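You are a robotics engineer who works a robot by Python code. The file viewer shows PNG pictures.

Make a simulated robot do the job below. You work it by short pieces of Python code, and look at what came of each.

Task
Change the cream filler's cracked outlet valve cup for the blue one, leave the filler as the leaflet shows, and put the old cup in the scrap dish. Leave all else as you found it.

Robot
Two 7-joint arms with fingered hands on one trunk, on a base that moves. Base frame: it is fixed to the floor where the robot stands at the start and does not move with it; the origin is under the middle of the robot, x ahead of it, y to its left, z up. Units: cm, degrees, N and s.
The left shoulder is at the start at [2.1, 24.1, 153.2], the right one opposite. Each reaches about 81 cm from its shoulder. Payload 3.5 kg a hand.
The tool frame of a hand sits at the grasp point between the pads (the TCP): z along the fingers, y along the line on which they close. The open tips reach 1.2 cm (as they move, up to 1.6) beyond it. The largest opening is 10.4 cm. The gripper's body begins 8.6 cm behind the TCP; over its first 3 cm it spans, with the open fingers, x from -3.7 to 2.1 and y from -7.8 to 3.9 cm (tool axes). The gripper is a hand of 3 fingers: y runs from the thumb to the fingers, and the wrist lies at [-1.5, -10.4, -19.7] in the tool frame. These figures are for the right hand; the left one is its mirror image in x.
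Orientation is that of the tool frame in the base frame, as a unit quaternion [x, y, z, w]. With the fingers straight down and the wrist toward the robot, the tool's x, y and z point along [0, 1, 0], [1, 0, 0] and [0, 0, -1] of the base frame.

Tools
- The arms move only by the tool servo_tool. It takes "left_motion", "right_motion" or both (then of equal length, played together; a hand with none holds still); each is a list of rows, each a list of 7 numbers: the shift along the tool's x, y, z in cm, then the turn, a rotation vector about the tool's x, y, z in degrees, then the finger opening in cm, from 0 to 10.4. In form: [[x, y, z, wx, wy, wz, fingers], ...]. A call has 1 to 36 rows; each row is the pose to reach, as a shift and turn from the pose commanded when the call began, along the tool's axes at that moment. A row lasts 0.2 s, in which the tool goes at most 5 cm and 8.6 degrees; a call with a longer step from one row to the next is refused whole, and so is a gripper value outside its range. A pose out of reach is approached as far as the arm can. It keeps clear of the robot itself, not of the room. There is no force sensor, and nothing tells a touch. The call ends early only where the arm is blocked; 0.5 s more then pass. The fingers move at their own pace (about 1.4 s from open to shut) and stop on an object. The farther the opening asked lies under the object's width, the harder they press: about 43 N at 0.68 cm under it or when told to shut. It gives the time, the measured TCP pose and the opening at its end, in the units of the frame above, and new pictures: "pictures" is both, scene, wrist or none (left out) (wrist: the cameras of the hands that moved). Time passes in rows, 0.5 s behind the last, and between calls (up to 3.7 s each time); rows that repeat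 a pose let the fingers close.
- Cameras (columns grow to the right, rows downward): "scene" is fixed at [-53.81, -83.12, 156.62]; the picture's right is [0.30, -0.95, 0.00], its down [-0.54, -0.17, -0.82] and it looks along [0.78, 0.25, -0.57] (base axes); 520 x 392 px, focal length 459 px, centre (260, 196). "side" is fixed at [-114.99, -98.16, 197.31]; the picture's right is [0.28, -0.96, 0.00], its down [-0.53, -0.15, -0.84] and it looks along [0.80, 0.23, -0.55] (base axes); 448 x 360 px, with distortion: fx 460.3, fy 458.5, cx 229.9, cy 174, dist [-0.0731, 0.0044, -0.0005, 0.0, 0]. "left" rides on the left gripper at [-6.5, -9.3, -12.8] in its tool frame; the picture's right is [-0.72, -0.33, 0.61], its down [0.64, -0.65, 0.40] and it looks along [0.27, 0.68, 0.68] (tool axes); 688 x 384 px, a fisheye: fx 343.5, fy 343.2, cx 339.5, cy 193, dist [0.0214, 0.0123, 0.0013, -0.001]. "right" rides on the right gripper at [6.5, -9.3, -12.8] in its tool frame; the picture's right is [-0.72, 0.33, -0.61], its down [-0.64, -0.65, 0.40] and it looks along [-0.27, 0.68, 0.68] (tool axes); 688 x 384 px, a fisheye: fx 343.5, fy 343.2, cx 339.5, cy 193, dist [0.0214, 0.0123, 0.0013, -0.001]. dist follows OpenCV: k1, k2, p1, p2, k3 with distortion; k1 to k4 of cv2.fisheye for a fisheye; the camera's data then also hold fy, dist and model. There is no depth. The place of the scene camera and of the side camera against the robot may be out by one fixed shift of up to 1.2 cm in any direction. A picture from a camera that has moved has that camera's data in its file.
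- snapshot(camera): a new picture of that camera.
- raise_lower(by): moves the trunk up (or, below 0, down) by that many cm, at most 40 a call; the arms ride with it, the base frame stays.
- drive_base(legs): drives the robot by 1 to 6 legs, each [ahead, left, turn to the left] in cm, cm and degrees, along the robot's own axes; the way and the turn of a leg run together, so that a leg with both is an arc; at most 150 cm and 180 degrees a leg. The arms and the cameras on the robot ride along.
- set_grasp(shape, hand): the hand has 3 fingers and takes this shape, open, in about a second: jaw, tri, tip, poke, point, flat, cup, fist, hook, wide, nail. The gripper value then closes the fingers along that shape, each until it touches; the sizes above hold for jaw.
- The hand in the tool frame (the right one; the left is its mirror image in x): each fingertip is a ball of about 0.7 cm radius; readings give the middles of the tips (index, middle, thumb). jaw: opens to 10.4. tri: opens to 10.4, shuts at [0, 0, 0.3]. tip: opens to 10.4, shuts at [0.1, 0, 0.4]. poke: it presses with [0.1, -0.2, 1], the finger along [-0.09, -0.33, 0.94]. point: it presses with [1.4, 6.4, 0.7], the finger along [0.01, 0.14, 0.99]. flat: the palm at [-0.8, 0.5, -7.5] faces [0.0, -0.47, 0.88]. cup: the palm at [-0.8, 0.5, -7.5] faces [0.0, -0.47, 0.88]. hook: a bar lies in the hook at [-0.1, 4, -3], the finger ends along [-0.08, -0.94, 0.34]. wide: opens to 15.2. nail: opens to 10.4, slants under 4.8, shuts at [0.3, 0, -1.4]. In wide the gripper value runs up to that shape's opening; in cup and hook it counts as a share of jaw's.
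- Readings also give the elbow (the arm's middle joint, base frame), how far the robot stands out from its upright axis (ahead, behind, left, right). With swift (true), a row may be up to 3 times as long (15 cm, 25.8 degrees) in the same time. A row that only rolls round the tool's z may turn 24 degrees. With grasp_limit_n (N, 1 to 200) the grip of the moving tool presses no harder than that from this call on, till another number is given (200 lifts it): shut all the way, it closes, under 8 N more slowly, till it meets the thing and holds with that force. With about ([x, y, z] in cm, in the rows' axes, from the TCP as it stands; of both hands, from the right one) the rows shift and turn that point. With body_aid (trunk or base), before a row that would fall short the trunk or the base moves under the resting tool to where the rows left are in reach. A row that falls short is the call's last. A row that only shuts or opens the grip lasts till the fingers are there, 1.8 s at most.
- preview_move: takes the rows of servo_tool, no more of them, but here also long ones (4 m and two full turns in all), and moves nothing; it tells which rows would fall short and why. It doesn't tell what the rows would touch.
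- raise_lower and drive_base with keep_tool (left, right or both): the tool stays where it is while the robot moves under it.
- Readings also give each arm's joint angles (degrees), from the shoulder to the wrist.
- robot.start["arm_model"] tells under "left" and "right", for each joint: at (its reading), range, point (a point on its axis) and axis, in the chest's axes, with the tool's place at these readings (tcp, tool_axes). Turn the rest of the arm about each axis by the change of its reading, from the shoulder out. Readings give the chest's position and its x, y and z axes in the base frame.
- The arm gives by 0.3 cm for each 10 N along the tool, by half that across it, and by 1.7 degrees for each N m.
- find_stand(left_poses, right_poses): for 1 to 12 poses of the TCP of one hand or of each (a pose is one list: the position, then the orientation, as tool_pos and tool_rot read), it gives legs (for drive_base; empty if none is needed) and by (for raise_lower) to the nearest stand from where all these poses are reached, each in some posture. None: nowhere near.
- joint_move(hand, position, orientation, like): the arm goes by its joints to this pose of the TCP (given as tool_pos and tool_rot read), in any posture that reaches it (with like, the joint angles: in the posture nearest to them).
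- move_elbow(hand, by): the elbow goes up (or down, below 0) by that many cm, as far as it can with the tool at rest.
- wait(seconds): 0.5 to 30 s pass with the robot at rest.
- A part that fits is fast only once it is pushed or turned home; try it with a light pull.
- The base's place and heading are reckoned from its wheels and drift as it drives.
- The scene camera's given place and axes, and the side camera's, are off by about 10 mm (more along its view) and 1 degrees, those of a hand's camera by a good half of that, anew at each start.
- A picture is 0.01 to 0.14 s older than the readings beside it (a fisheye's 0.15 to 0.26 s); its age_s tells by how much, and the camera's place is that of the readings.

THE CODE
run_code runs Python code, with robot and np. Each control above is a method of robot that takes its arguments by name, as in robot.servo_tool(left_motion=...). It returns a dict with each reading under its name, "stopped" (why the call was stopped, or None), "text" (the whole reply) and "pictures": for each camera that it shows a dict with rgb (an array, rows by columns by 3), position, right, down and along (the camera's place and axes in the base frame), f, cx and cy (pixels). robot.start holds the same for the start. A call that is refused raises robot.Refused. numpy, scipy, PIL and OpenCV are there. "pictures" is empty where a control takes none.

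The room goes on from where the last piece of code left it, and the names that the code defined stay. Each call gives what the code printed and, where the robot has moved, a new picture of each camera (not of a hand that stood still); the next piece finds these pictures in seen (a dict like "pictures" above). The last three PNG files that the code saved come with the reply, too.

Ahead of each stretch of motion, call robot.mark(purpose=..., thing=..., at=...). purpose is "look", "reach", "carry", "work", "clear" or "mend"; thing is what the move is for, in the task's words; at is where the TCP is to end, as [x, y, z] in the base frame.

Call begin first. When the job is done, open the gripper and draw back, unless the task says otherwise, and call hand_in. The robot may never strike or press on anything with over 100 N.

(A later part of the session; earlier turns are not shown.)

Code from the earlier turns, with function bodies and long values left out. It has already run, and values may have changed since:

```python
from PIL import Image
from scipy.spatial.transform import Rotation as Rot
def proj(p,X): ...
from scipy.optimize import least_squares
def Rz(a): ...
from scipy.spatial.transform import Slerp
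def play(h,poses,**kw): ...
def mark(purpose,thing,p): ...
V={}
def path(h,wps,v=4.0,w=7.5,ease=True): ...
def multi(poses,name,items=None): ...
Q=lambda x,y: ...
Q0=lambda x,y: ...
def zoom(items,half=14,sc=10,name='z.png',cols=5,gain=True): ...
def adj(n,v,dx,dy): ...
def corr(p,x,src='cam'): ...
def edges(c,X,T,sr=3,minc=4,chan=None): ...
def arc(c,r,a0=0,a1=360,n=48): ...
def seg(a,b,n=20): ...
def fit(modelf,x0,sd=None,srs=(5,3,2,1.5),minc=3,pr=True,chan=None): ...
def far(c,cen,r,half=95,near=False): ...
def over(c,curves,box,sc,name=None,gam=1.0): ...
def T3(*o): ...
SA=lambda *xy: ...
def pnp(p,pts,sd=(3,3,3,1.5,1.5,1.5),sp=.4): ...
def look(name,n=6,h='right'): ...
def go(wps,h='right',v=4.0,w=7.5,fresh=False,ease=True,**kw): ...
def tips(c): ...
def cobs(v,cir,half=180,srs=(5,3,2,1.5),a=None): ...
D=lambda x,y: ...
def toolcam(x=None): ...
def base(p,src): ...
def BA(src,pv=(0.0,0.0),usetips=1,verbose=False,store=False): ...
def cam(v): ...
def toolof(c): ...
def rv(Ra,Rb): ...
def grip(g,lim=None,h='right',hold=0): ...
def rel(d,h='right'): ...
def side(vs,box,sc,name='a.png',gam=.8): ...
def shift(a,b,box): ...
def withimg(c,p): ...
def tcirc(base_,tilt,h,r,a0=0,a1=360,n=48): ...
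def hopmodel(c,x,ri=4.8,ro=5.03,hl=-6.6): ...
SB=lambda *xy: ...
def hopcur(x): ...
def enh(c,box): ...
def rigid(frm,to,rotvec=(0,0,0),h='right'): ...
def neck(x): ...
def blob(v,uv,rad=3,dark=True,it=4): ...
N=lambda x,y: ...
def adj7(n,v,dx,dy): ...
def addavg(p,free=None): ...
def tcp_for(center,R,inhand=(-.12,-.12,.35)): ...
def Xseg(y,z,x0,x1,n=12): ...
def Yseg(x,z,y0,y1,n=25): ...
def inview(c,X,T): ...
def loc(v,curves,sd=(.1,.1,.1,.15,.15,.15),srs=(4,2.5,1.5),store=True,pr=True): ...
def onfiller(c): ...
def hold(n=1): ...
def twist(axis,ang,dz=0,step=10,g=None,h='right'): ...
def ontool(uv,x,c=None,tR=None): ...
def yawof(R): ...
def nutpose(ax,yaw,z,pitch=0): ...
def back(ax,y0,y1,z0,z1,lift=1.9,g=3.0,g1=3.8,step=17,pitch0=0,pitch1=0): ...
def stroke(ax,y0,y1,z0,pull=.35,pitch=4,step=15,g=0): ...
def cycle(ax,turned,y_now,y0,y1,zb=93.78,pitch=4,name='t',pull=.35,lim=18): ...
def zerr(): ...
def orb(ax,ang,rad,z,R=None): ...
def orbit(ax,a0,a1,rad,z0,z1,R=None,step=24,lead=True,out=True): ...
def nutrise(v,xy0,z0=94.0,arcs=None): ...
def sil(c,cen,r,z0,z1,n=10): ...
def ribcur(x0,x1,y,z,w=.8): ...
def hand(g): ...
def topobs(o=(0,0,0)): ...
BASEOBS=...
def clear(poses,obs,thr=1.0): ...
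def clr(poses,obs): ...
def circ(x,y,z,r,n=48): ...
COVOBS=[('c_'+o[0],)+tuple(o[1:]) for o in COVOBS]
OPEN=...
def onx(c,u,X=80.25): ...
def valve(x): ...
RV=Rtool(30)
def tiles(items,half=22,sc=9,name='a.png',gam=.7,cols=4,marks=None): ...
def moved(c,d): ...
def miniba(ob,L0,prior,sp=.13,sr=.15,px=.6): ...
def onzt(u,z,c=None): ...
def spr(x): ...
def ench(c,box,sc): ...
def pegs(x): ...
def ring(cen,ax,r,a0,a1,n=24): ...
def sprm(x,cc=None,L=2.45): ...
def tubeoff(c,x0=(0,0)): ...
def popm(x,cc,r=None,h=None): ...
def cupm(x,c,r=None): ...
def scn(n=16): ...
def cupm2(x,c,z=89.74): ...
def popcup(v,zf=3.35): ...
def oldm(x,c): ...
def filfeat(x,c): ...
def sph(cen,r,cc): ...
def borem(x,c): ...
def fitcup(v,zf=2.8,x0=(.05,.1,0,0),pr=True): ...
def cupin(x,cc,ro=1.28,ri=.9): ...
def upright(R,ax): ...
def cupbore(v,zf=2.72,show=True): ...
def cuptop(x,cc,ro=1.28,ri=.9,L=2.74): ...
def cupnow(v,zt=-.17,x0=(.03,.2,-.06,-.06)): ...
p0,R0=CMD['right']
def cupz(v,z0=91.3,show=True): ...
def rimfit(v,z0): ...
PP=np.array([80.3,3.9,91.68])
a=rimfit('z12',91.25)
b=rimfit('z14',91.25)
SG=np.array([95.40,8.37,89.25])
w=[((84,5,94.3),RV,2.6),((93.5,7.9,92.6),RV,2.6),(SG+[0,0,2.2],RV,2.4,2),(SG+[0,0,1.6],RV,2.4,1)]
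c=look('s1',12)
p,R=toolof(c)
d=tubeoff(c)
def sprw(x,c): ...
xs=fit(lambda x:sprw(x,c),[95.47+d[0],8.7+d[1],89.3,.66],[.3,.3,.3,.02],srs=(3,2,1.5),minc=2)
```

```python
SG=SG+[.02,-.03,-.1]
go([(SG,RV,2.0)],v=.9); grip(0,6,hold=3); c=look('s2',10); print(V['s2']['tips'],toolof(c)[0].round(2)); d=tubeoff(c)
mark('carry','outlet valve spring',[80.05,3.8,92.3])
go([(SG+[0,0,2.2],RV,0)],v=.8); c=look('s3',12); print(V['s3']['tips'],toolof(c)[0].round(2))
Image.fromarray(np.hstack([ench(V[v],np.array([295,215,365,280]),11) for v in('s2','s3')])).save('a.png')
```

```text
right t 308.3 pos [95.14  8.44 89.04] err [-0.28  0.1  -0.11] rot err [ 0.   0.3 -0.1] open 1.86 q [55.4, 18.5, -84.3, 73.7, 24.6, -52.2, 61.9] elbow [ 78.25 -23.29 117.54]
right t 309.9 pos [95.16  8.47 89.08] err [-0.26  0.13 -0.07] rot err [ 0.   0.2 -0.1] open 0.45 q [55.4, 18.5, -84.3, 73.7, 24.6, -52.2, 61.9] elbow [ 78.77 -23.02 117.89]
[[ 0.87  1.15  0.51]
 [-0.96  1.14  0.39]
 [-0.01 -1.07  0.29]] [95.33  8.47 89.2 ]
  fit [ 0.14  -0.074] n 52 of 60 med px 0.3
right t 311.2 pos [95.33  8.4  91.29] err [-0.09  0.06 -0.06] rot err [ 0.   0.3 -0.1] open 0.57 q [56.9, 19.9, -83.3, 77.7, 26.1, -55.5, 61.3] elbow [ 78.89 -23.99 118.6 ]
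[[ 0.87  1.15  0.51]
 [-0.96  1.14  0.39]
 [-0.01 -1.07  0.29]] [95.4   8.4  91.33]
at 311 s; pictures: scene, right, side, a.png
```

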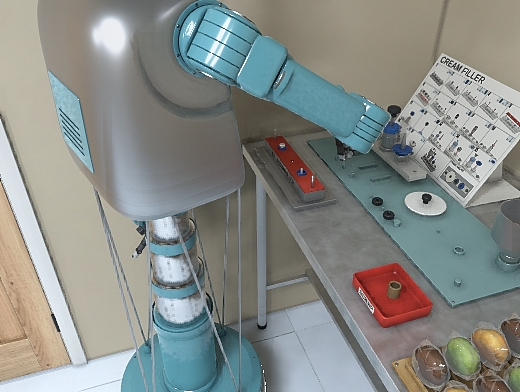

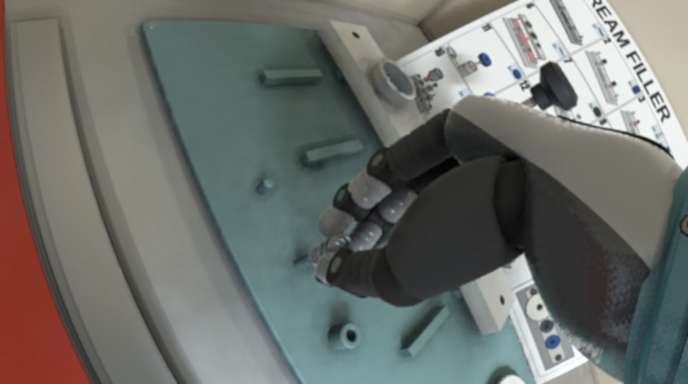

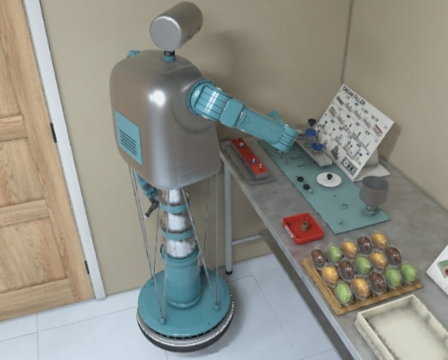

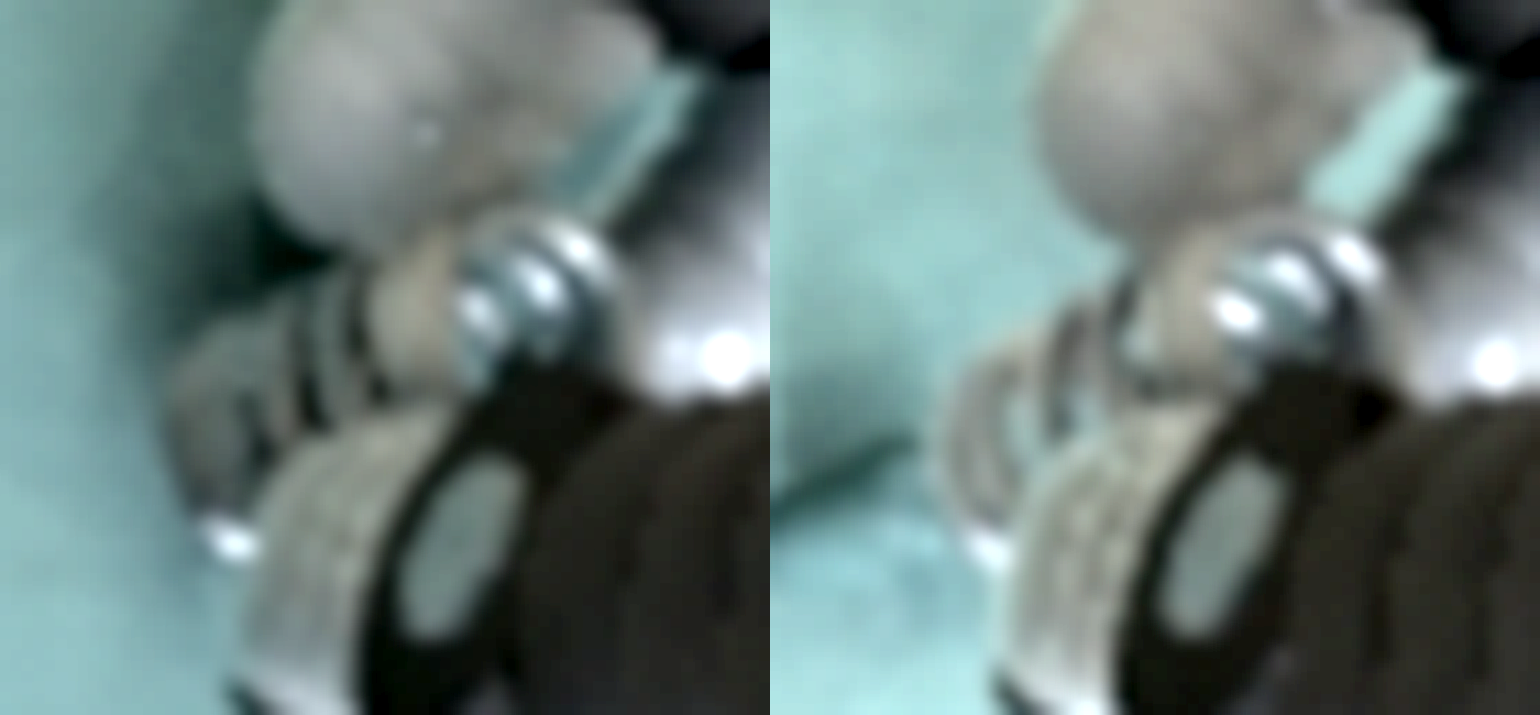

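```python
def sprm2(x,cc,L=2.33):
    f=np.array(x[:3]); ax=np.array([x[3],x[4],1.]); ax/=np.linalg.norm(ax); t=f-L*ax
    return [(cc,*ring(f-.08*ax,ax,.66,-80,30)),(cc,*ring(t+.08*ax,ax,.66,60,165))]
for v in('s2','s3'):
    tc=dict(toolcam()); tc['rgb']=V[v]['rgb']
    for zf in(2.1,2.3,2.2):
        x=fit(lambda x:sprm2(x,tc),[.04-(zf-2.2)*.4,.3+(zf-2.2)*.6,zf,0,0],[.2,.2,.001,.05,.05],srs=(2,1.5),minc=2); print('   grip',(x[:2]-(x[2]-.38)*x[3:5]).round(2))
def stemtop(v,z=92.32):
    c=cam(v); o=fit(lambda x:filfeat(x,c),[0,0,0],[.2,.2,.2],srs=(3,2,1.5),minc=2,pr=False); c=moved(c,np.r_[-o,0,0,0])
    m=lambda x:[(c,*far(c,(x[0],x[1],z-.03),.31,85)),*[(c,*s) for s in sil(c,x,.31,91.2,92.1)]]
    x=fit(m,[80.23,4.05],[.2,.2],srs=(3,2,1.5),minc=2,pr=False); print(v,'stem',x.round(2)); return x
for v in('x1','w6','z11','z12','z14'): st=stemtop(v)
SIN=np.array([.05,.29,2.2]); ST=np.array([80.25,4.1,92.32])
hov=ST+[0,0,.5]-RV@SIN-np.array([-.14,.12,.12]); print(hov)
w=[((93.5,8,94),RV,0),((83,4.7,96.2),RV,0),((hov[0],hov[1],95.7),RV,0,2),(hov,RV,0,.7)]
go(w,v=3.5); c=look('s4',14); print(V['s4']['tips'],toolof(c)[0].round(2))
Image.fromarray(ench(c,np.array([275,215,365,295]),12)).save('a.png')
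S6=scn(); Image.fromarray(S6).crop((285,148,319,182)).resize((1020,1020),Image.BICUBIC).save('b.png')
```

```text
fit [ 0.048  0.306  2.1   -0.029  0.096] n 40 of 48 med px 0.16
   grip [0.1  0.14]
  fit [-0.025  0.423  2.3   -0.017  0.07 ] n 39 of 48 med px 0.16
   grip [0.01 0.29]
  fit [ 0.012  0.368  2.2   -0.021  0.084] n 40 of 48 med px 0.18
   grip [0.05 0.21]
  fit [ 0.159  0.457  2.1   -0.018  0.158] n 35 of 48 med px 0.22
   grip [0.19 0.18]
  fit [9.10e-02 5.77e-01 2.30e+00 2.00e-03 1.33e-01] n 34 of 48 med px 0.2
   grip [0.09 0.32]
  fit [ 0.124  0.512  2.2   -0.008  0.143] n 34 of 48 med px 0.22
   grip [0.14 0.25]
x1 stem [80.21  4.14]
w6 stem [80.1   4.14]
z11 stem [80.1   4.09]
z12 stem [80.01  4.13]
z14 stem [80.13  4.1 ]
[80.16385263  3.79169873 94.9       ]
right t 313.6 pos [80.02  3.9  95.13] err [-0.14  0.11  0.23] rot err [ 0.   0.2 -0.1] open 0.71 q [50.4, 30.6, -88.2, 118.1, 13.1, -80.9, 78.7] elbow [ 77.12 -29.96 116.8 ]
[[ 0.93  0.95  0.46]
 [-0.96  1.14  0.39]
 [ 0.04 -1.18  0.31]] [80.13  3.92 95.09]
at 314 s; pictures: scene, right, side, a.png, b.png
```

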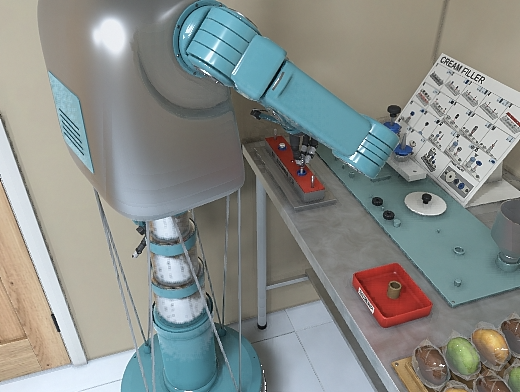

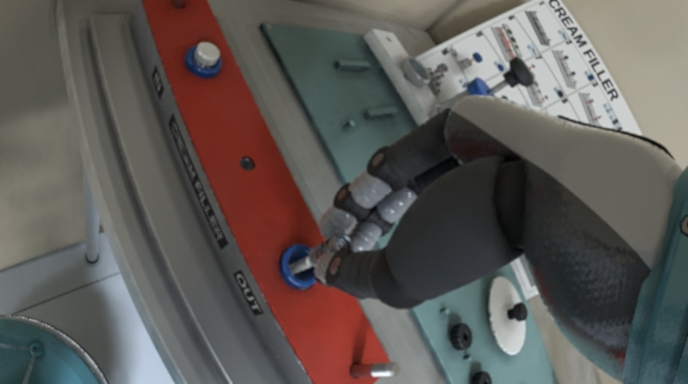

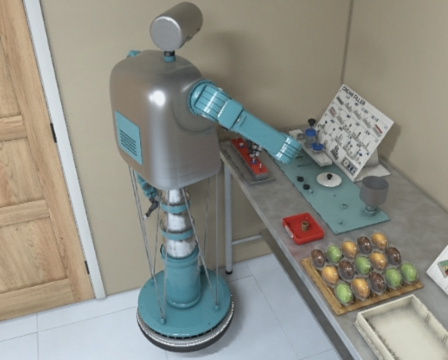

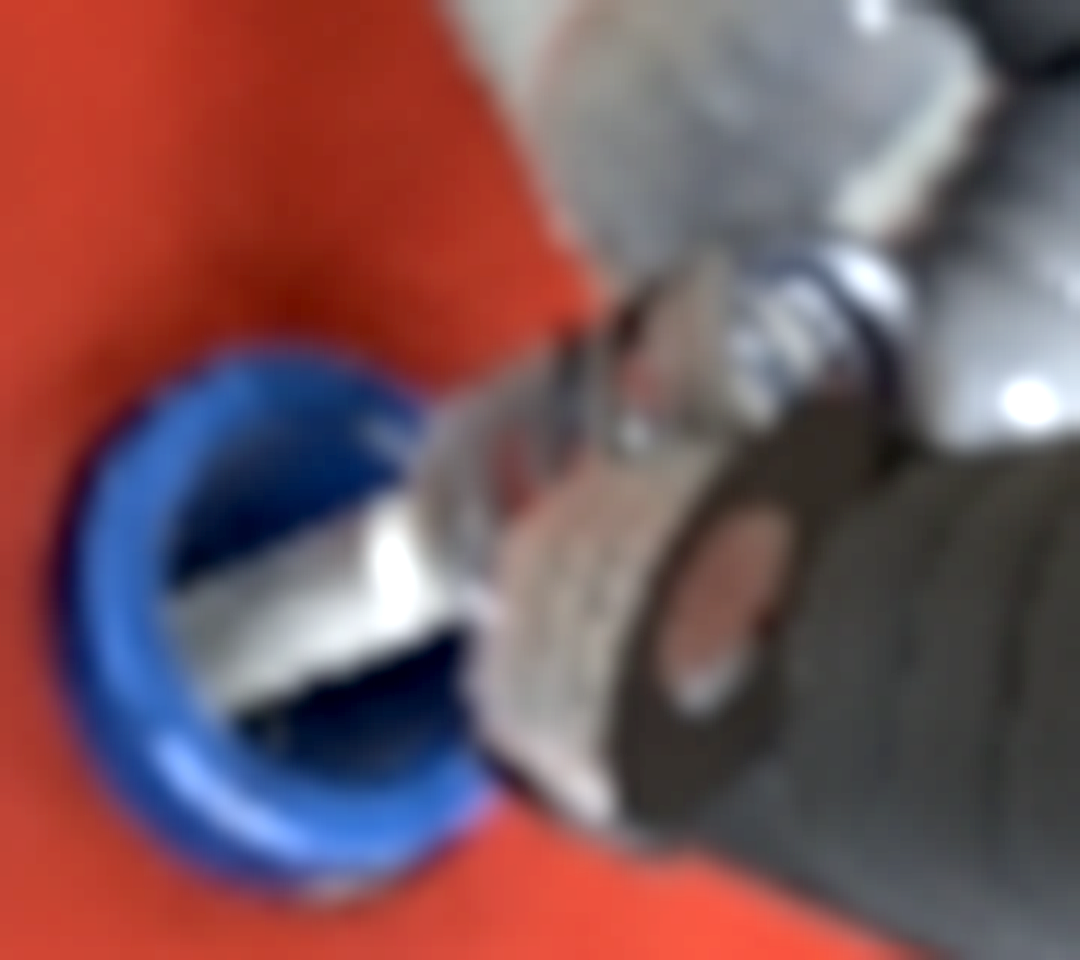

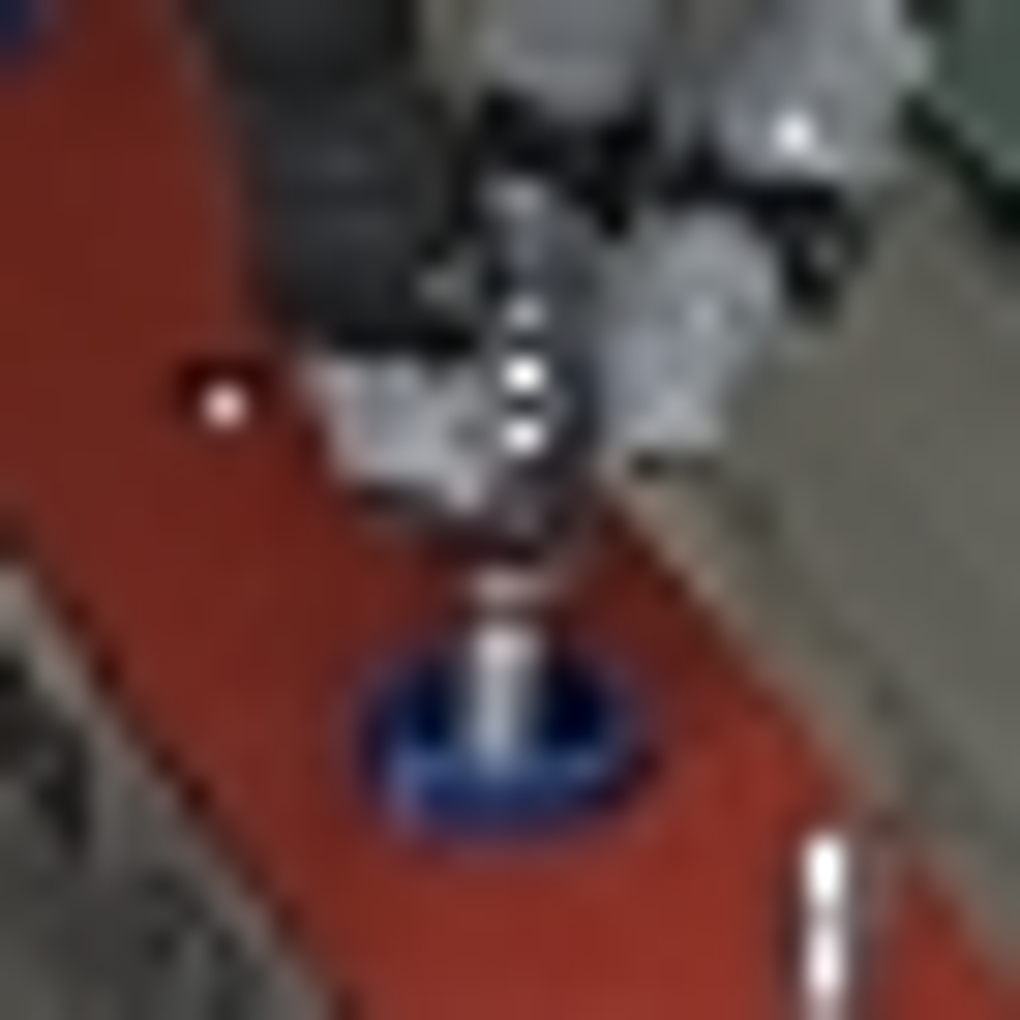

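```python
def sprstem(v,zf=2.25,x0=(.02,.2,0,0),zs=92.3):
    c=cam(v); tc=dict(toolcam()); tc['rgb']=c['rgb']; p,R=toolof(c)
    o=fit(lambda x:filfeat(x,c),[0,0,0],[.2,.2,.2],srs=(3,2,1.5),minc=2)
    def sm(x):
        f=np.array(x[:3]); ax=np.array([x[3],x[4],1.]); ax/=np.linalg.norm(ax); t=f-2.33*ax; e=ring(f,ax,.66,34,35,2)[0][0]
        return [(tc,*ring(f-.08*ax,ax,.66,-25,35,14)),(tc,*seg(e-.2*ax,e-1.2*ax,10)),(tc,*ring(t+.08*ax,ax,.66,70,150,14))]
    x=fit(sm,[x0[0],x0[1],zf,x0[2],x0[3]],[.2,.2,.001,.05,.05],srs=(2.5,2,1.5),minc=2)
    m=lambda s:[(c,*far(c,(s[0],s[1],zs+o[2]-.03),.31,50,True)),*[(c,*k) for k in sil(c,s,.33,91.2+o[2],92.1+o[2])]]
    s=fit(m,np.array([80.15,4.1])+o[:2],[.1,.2],srs=(2.5,2,1.5),minc=2)
    f=p+R@x[:3]; print('foot',(f-o).round(2),'stem',(s-o[:2]).round(2),'stem-foot',(s-f[:2]).round(2),'grip',(x[:2]-(x[2]-.38)*x[3:5]).round(2))
    bx=np.array([288,228,358,283])
    Image.fromarray(np.hstack([over(c,[k[1] for k in m(s)]+[p+k[1]@R.T for k in sm(x)]+[p+ring(x[:3]-[0,0,.08],np.r_[x[3:5],1],.66,0,360,20)[0]@R.T],bx,11,None,.7),ench(c,bx,11)])).save('a.png'); return x,s
x,s=sprstem('s4')
g=S6.astype(float)
for row in range(158,175): print(row, np.round(g[row,296:308,1]).astype(int))
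```

```text
fit [ 0.056 -0.034 -0.033] n 88 of 100 med px 0.18
  fit [-0.014  0.228  2.25  -0.071  0.106] n 33 of 38 med px 0.1
  fit [80.203  4.059] n 47 of 56 med px 0.02
foot [80.27  4.05 92.87] stem [80.15  4.09] stem-foot [-0.12  0.04] grip [0.12 0.03]
158 [ 29  33  32  39  61  65 158  76  77  99 121 121]
159 [ 28  24  29  13  18  79  58  65  74 118 143 138]
160 [144 115 138  80 111 102 255  71  55 115 144 137]
161 [128 120 132 145 140 106  58  91  47 109 137 168]
162 [128 129 150 156 104 122 229  68  40 114 154 148]
163 [101 140 156 161 149 108  64  34  60 118  50  77]
164 [ 38  34  57  90 152  82  68  48  44  78 114 107]
165 [ 35  51  52  42  48  51  78  32  45  30  86 106]
166 [ 36  35  39  23  23  30  23  55  50  33  32 102]
167 [ 36  38  36  33  58 132 111  73  40  29  33  35]
168 [36 39 35 33 35 85 62 29 29 34 36 37]
169 [ 37  39  38  38  68 186 135  29  37  37  34  33]
170 [ 35  47  38  22  69 158  99  14  19  46  37  33]
171 [ 46  33  28  15  69 158  87  16   3  35  42  41]
172 [ 45  21  39  18  84 158  78  15  14  47  44  42]
173 [ 42  26  80  75  76 114  83  59  74  43  18  47]
174 [40 37 76 43 47 56 47 47 30 19 41 51]
at 314 s; pictures: a.png
```

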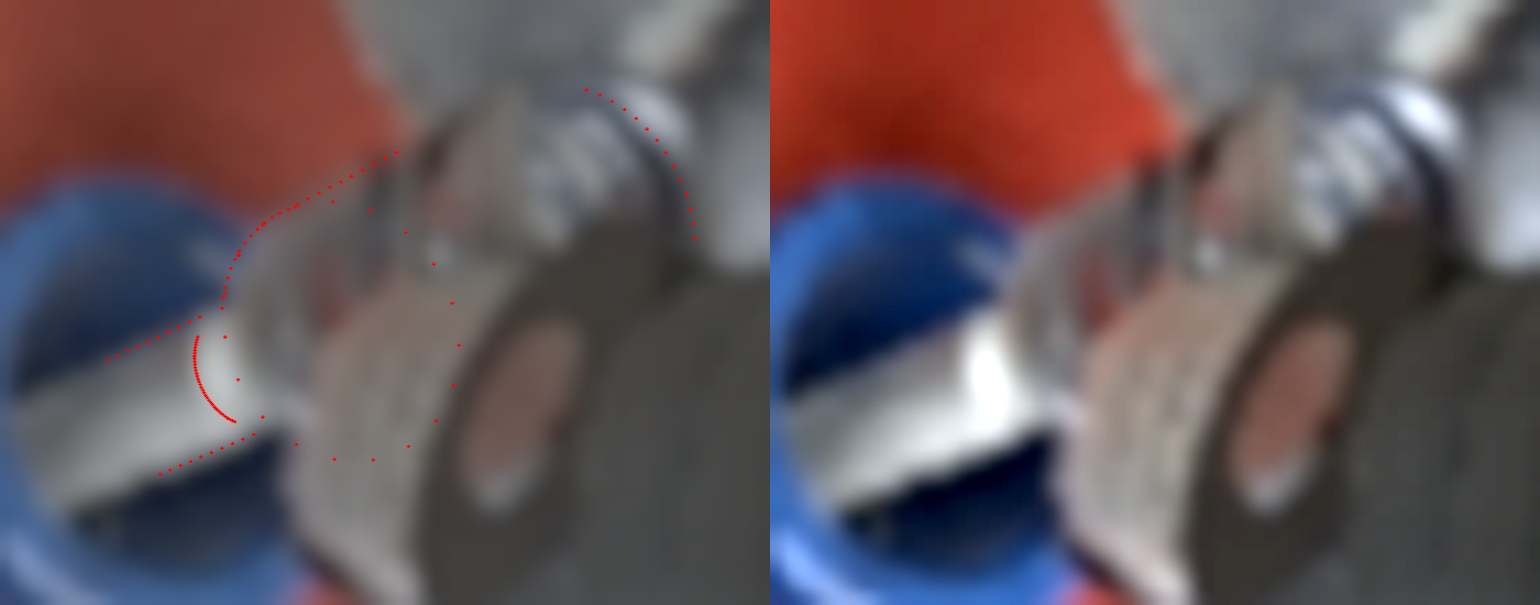

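```python
hov2=hov+[-.12,.04,-.33]
go([(hov2,RV,0)],v=.3); c=look('s5',14); print(toolof(c)[0].round(2)); x,s=sprstem('s5',x0=(0,.22,-.03,.05))
S7=scn(); g=S7.astype(float)
for row in range(163,174): print(row, np.round(g[row,296:308,1]).astype(int))
```

```text
right t 314.6 pos [79.91  3.81 94.84] err [-0.14 -0.02  0.27] rot err [ 0.   0.2 -0.1] open 0.71 q [50.0, 30.6, -88.3, 117.9, 12.6, -80.6, 78.9] elbow [ 77.16 -29.96 116.58]
[80.    3.82 94.87]
  fit [ 0.036 -0.204  0.056] n 85 of 100 med px 0.19
  fit [-0.025  0.258  2.25  -0.077  0.12 ] n 34 of 38 med px 0.16
  fit [80.282  3.914] n 46 of 56 med px 0.26
foot [80.19  4.13 92.57] stem [80.25  4.12] stem-foot [ 0.05 -0.02] grip [0.12 0.03]
163 [155 148 143 138 134 102 195  63  12 137 182 159]
164 [175 163 154 170 115  77  63  17  21  52  74  56]
165 [ 41  35  75 142  96 107 111  51  29  28  84 104]
166 [ 37  48  43  48  62 109  70  68  30  29  31  96]
167 [39 40 40 73 42 34 30 58 29 31 31 34]
168 [ 35  35  37  30  72 134 114  51  28  32  34  37]
169 [ 38  39  44  38  65 155 122  34  36  40  34  37]
170 [ 36  46  42  22  72 131  93  21  42  37  37  33]
171 [ 43  31  28  17  73 129  88  16   5  41  40  34]
172 [ 43  22  36  20  86 128  80  16  15  47  42  39]
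173 [41 25 80 73 74 97 85 57 74 45 19 46]
at 315 s; pictures: scene, side, a.png
```

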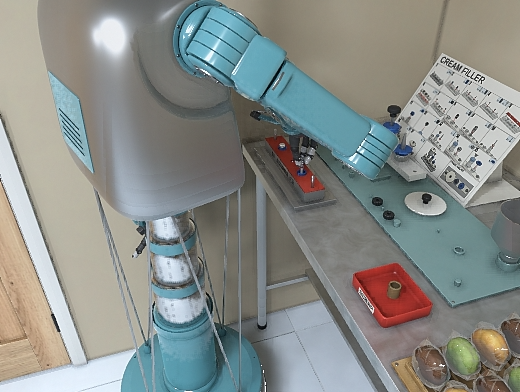

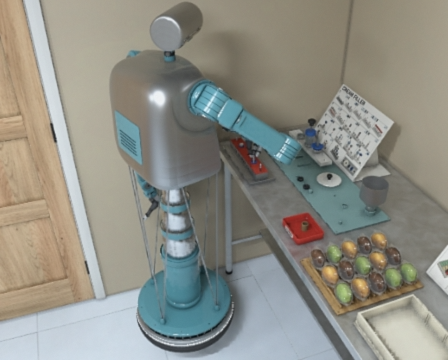

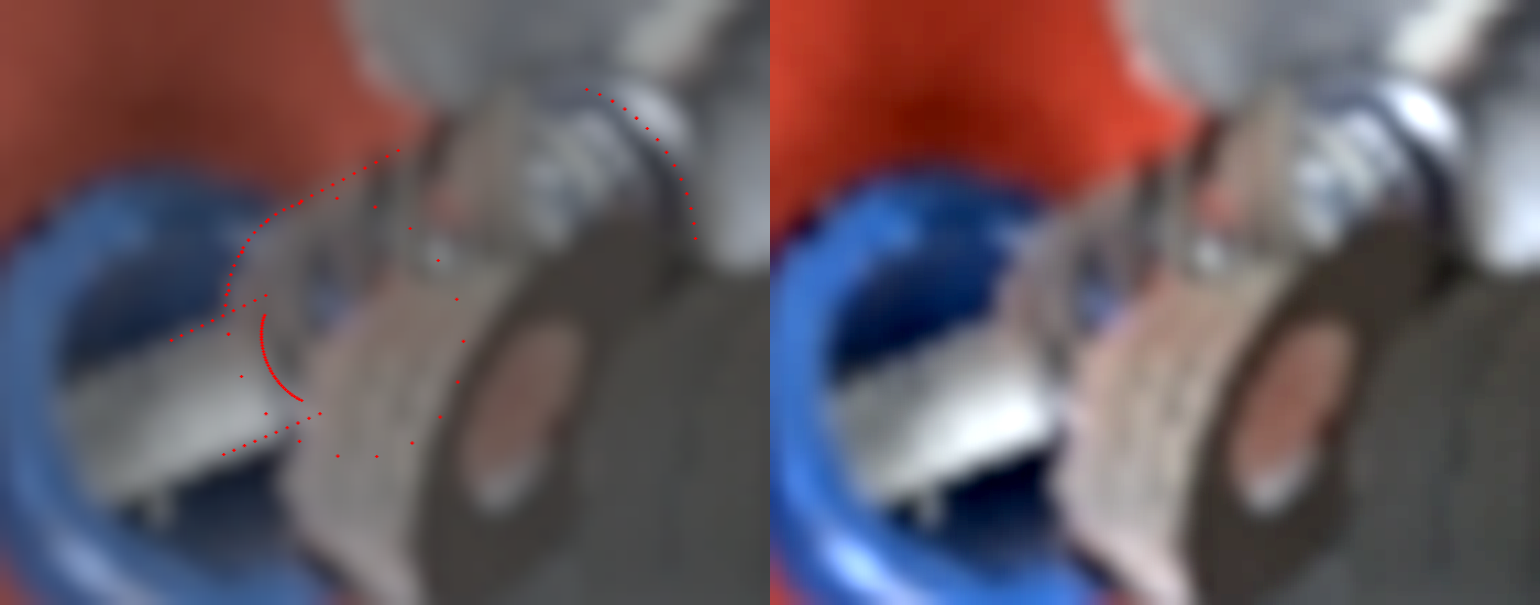

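```python
hov3=hov2+[-.01,-.03,0]
go([(hov3-[0,0,.8],RV,0)],v=.25); c=look('s6',10); print(V['s6']['tips'],toolof(c)[0].round(2))
bx=np.array([288,228,358,283]); Image.fromarray(np.hstack([ench(V[v],bx,11) for v in('s5','s6')])).save('a.png')
```

```text
right t 315.9 pos [79.75  4.02 93.95] err [-0.28  0.22  0.18] rot err [ 0.   0.2 -0.1] open 0.71 q [49.1, 30.2, -88.8, 116.7, 11.5, -79.7, 79.1] elbow [ 76.67 -29.82 116.32]
[[ 0.93  0.95  0.46]
 [-0.96  1.14  0.39]
 [ 0.04 -1.18  0.31]] [79.91  3.99 94.04]
at 316 s; pictures: scene, right, side, a.png
```

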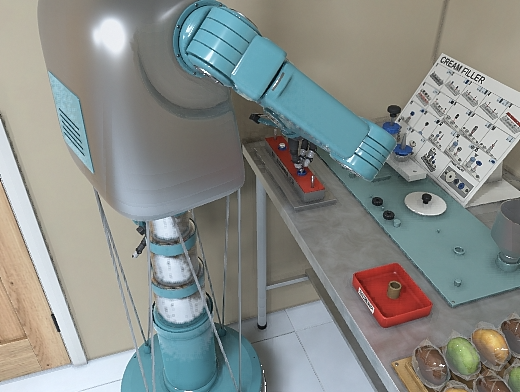

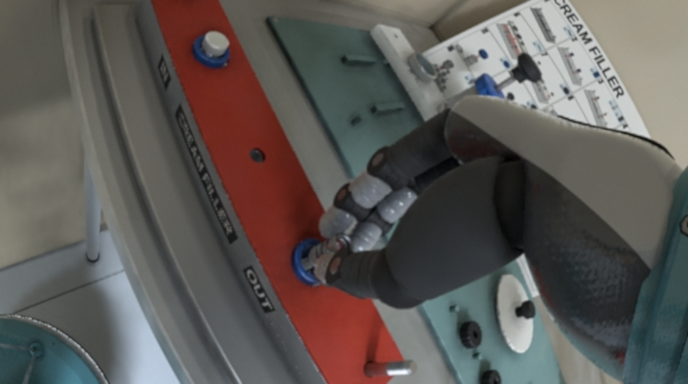

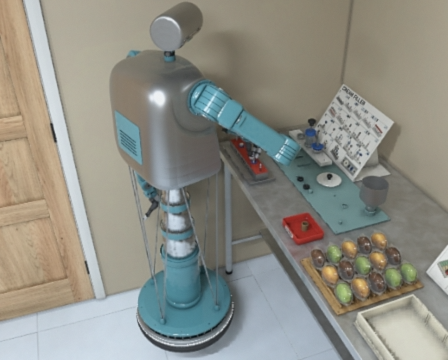

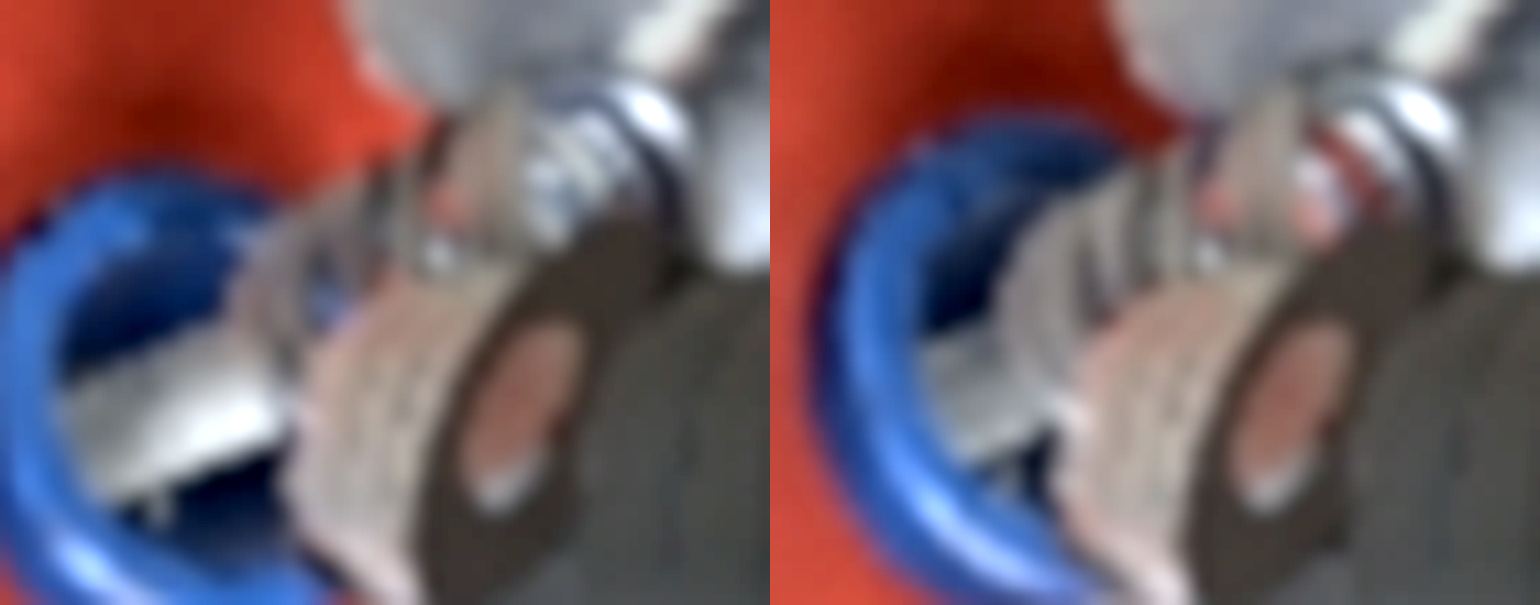

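```python
SE=hov3+[.12,-.02,-2.2]
go([(SE,RV,0)],v=.5); mark('clear','outlet valve spring',SE+[0,0,2.5]); grip(2.6); c=look('s7',10)
go([(np.array([80.3,4.1,94.6]),RV,2.6)],v=1.5); c=look('s8',14)
def at(v,X,h=34,sc=6):
    c=cam(v); o=fit(lambda x:filfeat(x,c),[0,0,0],[.2,.2,.2],srs=(3,2,1.5),minc=2,pr=False); c=moved(c,np.r_[-o,0,0,0]); u=proj(c,np.array([X])).reshape(-1).round().astype(int)
    return over(c,[],np.array([u[0]-h,u[1]-h,u[0]+h,u[1]+h]),sc,None,.7)
Image.fromarray(np.vstack([np.hstack([at(v,(80.25,4.03,91.5),32,8) for v in r]) for r in(('w3','s7'),('w2','s8'))])).save('a.png')
```

```text
right t 317.6 pos [79.99  3.84 92.49] err [-0.17  0.06  0.12] rot err [ 0.   0.2 -0.1] open 0.63 q [47.9, 30.2, -89.2, 114.5, 10.0, -77.4, 79.2] elbow [ 76.46 -30.06 116.33]
right t 318.9 pos [79.93  3.91 92.38] err [-0.23  0.13  0.01] rot err [ 0.   0.3 -0.1] open 2.4 q [47.8, 30.2, -89.2, 114.3, 10.0, -77.3, 79.2] elbow [ 76.36 -30.2  116.05]
right t 320.1 pos [80.    4.11 94.56] err [-0.3   0.01 -0.04] rot err [ 0.   0.2 -0.1] open 2.47 q [49.3, 30.1, -87.6, 117.2, 12.4, -80.5, 78.1] elbow [ 77.02 -30.02 116.43]
at 320 s; pictures: scene, right, side, a.png
```

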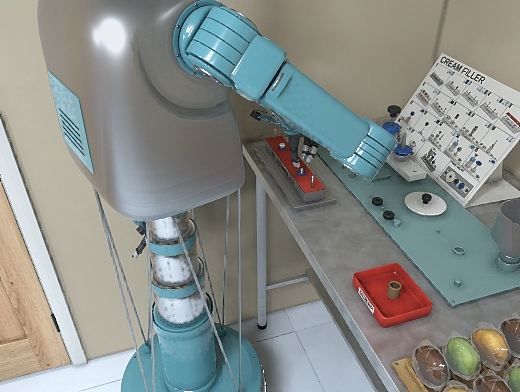

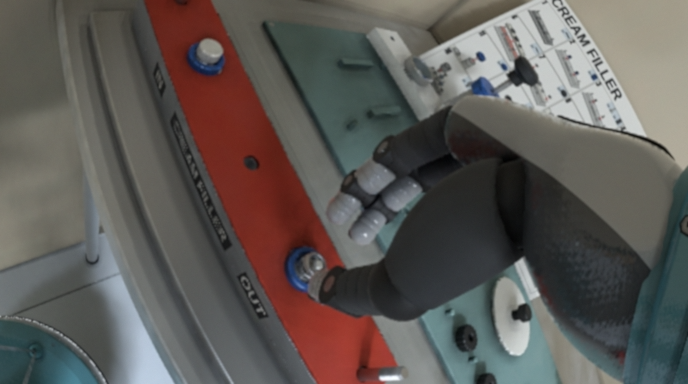

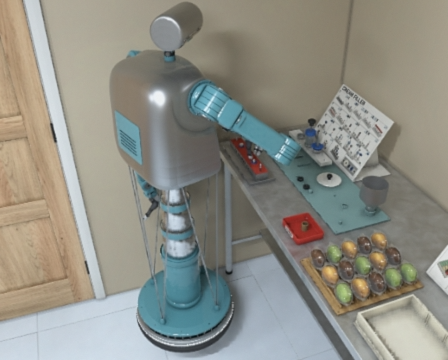

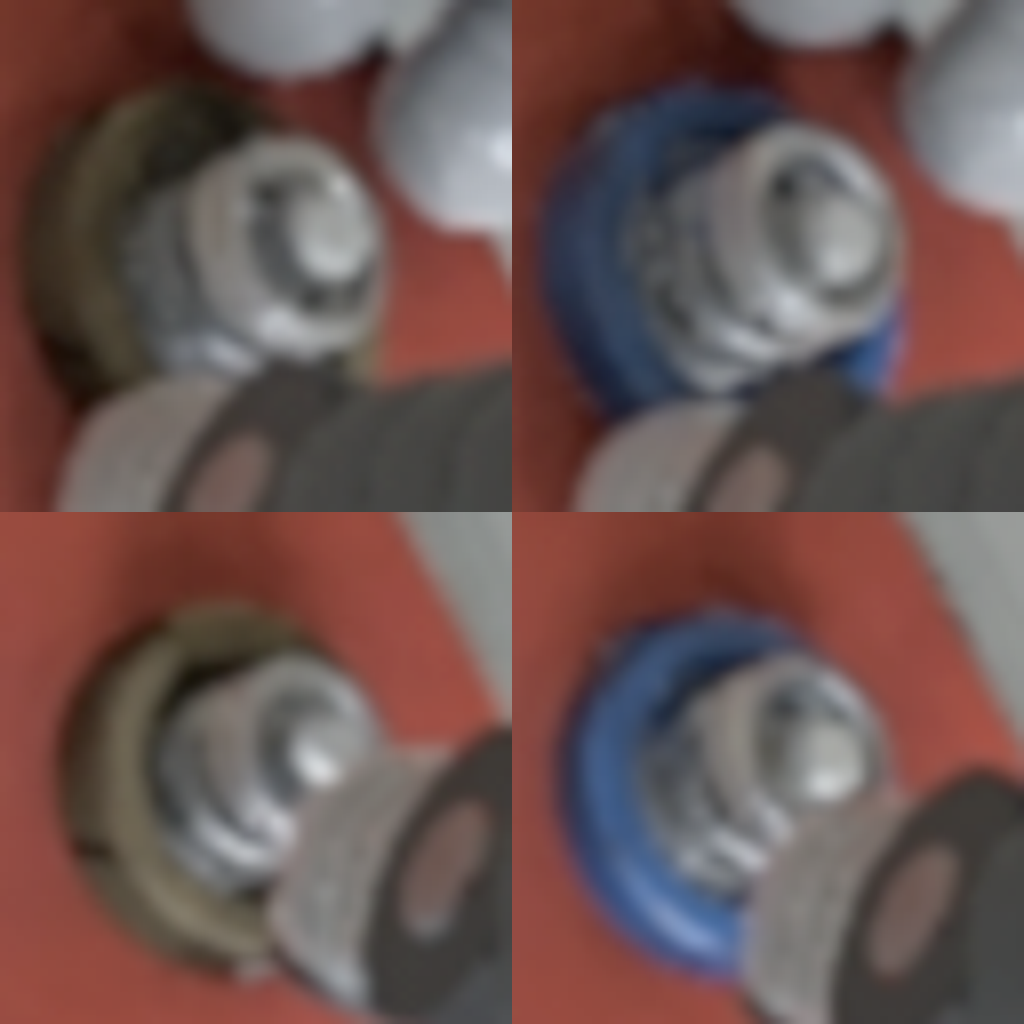

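```python
from scipy.ndimage import map_coordinates, gaussian_filter
def nrm(c,X,T):
    u=proj(c,X).reshape(-1,2); t=proj(c,X+.02*T).reshape(-1,2)-u; t/=np.linalg.norm(t,axis=1)[:,None]+1e-12; return u,np.c_[-t[:,1],t[:,0]],t
def prof(img,u,n,t,s):
    out=0
    for k in(-1,0,1):
        q=u[:,None]+n[:,None]*s[None,:,None]+k*t[:,None]
        out=out+np.stack([map_coordinates(img[...,ch],[q[...,1],q[...,0]],order=1,mode='nearest') for ch in range(3)],-1)
    return out/3
HW=3.5; DS=.25
def grad(P_): return np.gradient(P_,axis=1)
def mktpl(c,curves):
    X=np.vstack([k[0] for k in curves]); T=np.vstack([k[1] for k in curves]); gid=np.concatenate([np.full(len(k[0]),i) for i,k in enumerate(curves)])
    u,n,t=nrm(c,X,T); ok=(u[:,0]>5)&(u[:,0]<682)&(u[:,1]>5)&(u[:,1]<378)
    s=np.arange(-HW,HW+.01,DS); G=grad(prof(np.log(c['rgb'].astype(float)+10),u,n,t,s))*np.hanning(len(s)+2)[1:-1][None,:,None]
    e=np.sqrt((G**2).sum((1,2))); ok&=e>.035
    return dict(X=X[ok],T=T[ok],G=G[ok]/e[ok,None,None],gid=gid[ok])
PIV=np.array([80.23,11.03,92.])
def xf(x,X,piv=PIV): return (X-piv)@Rot.from_rotvec(np.radians(x[3:6])).as_matrix().T+piv+x[:3]
def track(c,tp,x0,sd=(.5,.5,.5,3,3,3),srs=(5,3,2,1.5),pr=True,piv=PIV):
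    x=np.array(x0,float); xp=x.copy(); img=np.log(c['rgb'].astype(float)+10); L=tp['G'].shape[1]; win=np.hanning(L+2)[1:-1][None,:,None]
    for sr in srs:
        X=xf(x,tp['X'],piv); T=tp['T']@Rot.from_rotvec(np.radians(x[3:6])).as_matrix().T; u,n,t=nrm(c,X,T)
        K=int(sr/DS); s=np.arange(-K-(L//2),K+L//2+1)*DS; G=grad(prof(img,u,n,t,s))
        sc_=np.stack([(G[:,k:k+L]*win*tp['G']).sum((1,2))/(np.sqrt(((G[:,k:k+L]*win)**2).sum((1,2)))+.005) for k in range(2*K+1)],1)
        j=sc_.argmax(1); q=sc_.max(1); jj=np.clip(j,1,2*K-1); i=np.arange(len(j)); a,b,d=sc_[i,jj-1],sc_[i,jj],sc_[i,jj+1]
        sh=(jj-K+np.clip(.5*(a-d)/(a-2*b+d-1e-9),-1,1))*DS; w=np.clip((q-.6)/.3,0,1)*(j>0)*(j<2*K)*(u[:,0]>4)*(u[:,0]<683)*(u[:,1]>4)*(u[:,1]<379); tgt=u+n*sh[:,None]
        f=lambda z:np.r_[((proj(c,xf(z,tp['X'],piv)).reshape(-1,2)-tgt)*n).sum(1)*w,.5*(z-xp)/np.array(sd)]
        r=least_squares(f,x,loss='cauchy',f_scale=.3 if sr<3 else 1.); x=r.x
    res=r.fun[:len(w)][w>.5]
    if pr: print('  track',x.round(2),'n',len(res),'of',len(w),'med',np.median(abs(res)).round(2))
    tp['w']=w; return x
c=cam('v2')
def covcurves(c):
    S=lambda cen,r,a,b,k: sil(c,cen,r,a,b,10)[k]
    return [seg((77.37,-1.5,92.55),(77.37,26.3,92.55),60),seg((77.8,26.9,92.55),(79.6,26.9,92.55),8),
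      arc((80.25,4,96.06),2.8,40,250,50),arc((80.25,4,95.6),2.8,150,250,20),arc((80.25,4,94.9),2.05,140,270,24),arc((80.25,4,92.6),2.05,135,280,28),
      S((80.25,4),.62,96.6,99.5,0),S((80.25,4),.62,96.6,99.5,1),arc((80.23,11.03,93.5),2.2,150,270,24),arc((80.23,11.03,92.6),2.65,150,270,24),
      arc((80.2,19,93.6),2.3,120,290,24),arc((80.2,19,93.6),1.8,60,270,24),arc((80.2,19,92.6),2.35,160,280,16),arc((80.23,11.03,98.76),2.48,150,205,12),S((80.23,11.03),2.48,98.9,99.6,1)]
cv=covcurves(c); over(c,[k[0] for k in cv],np.array([0,90,420,384]),3.6,'a.png',.8)
over(cam('v6'),[],np.array([0,30,420,384]),3.4,'b.png',.8)
```

```text
at 320 s; pictures: a.png, b.png
```

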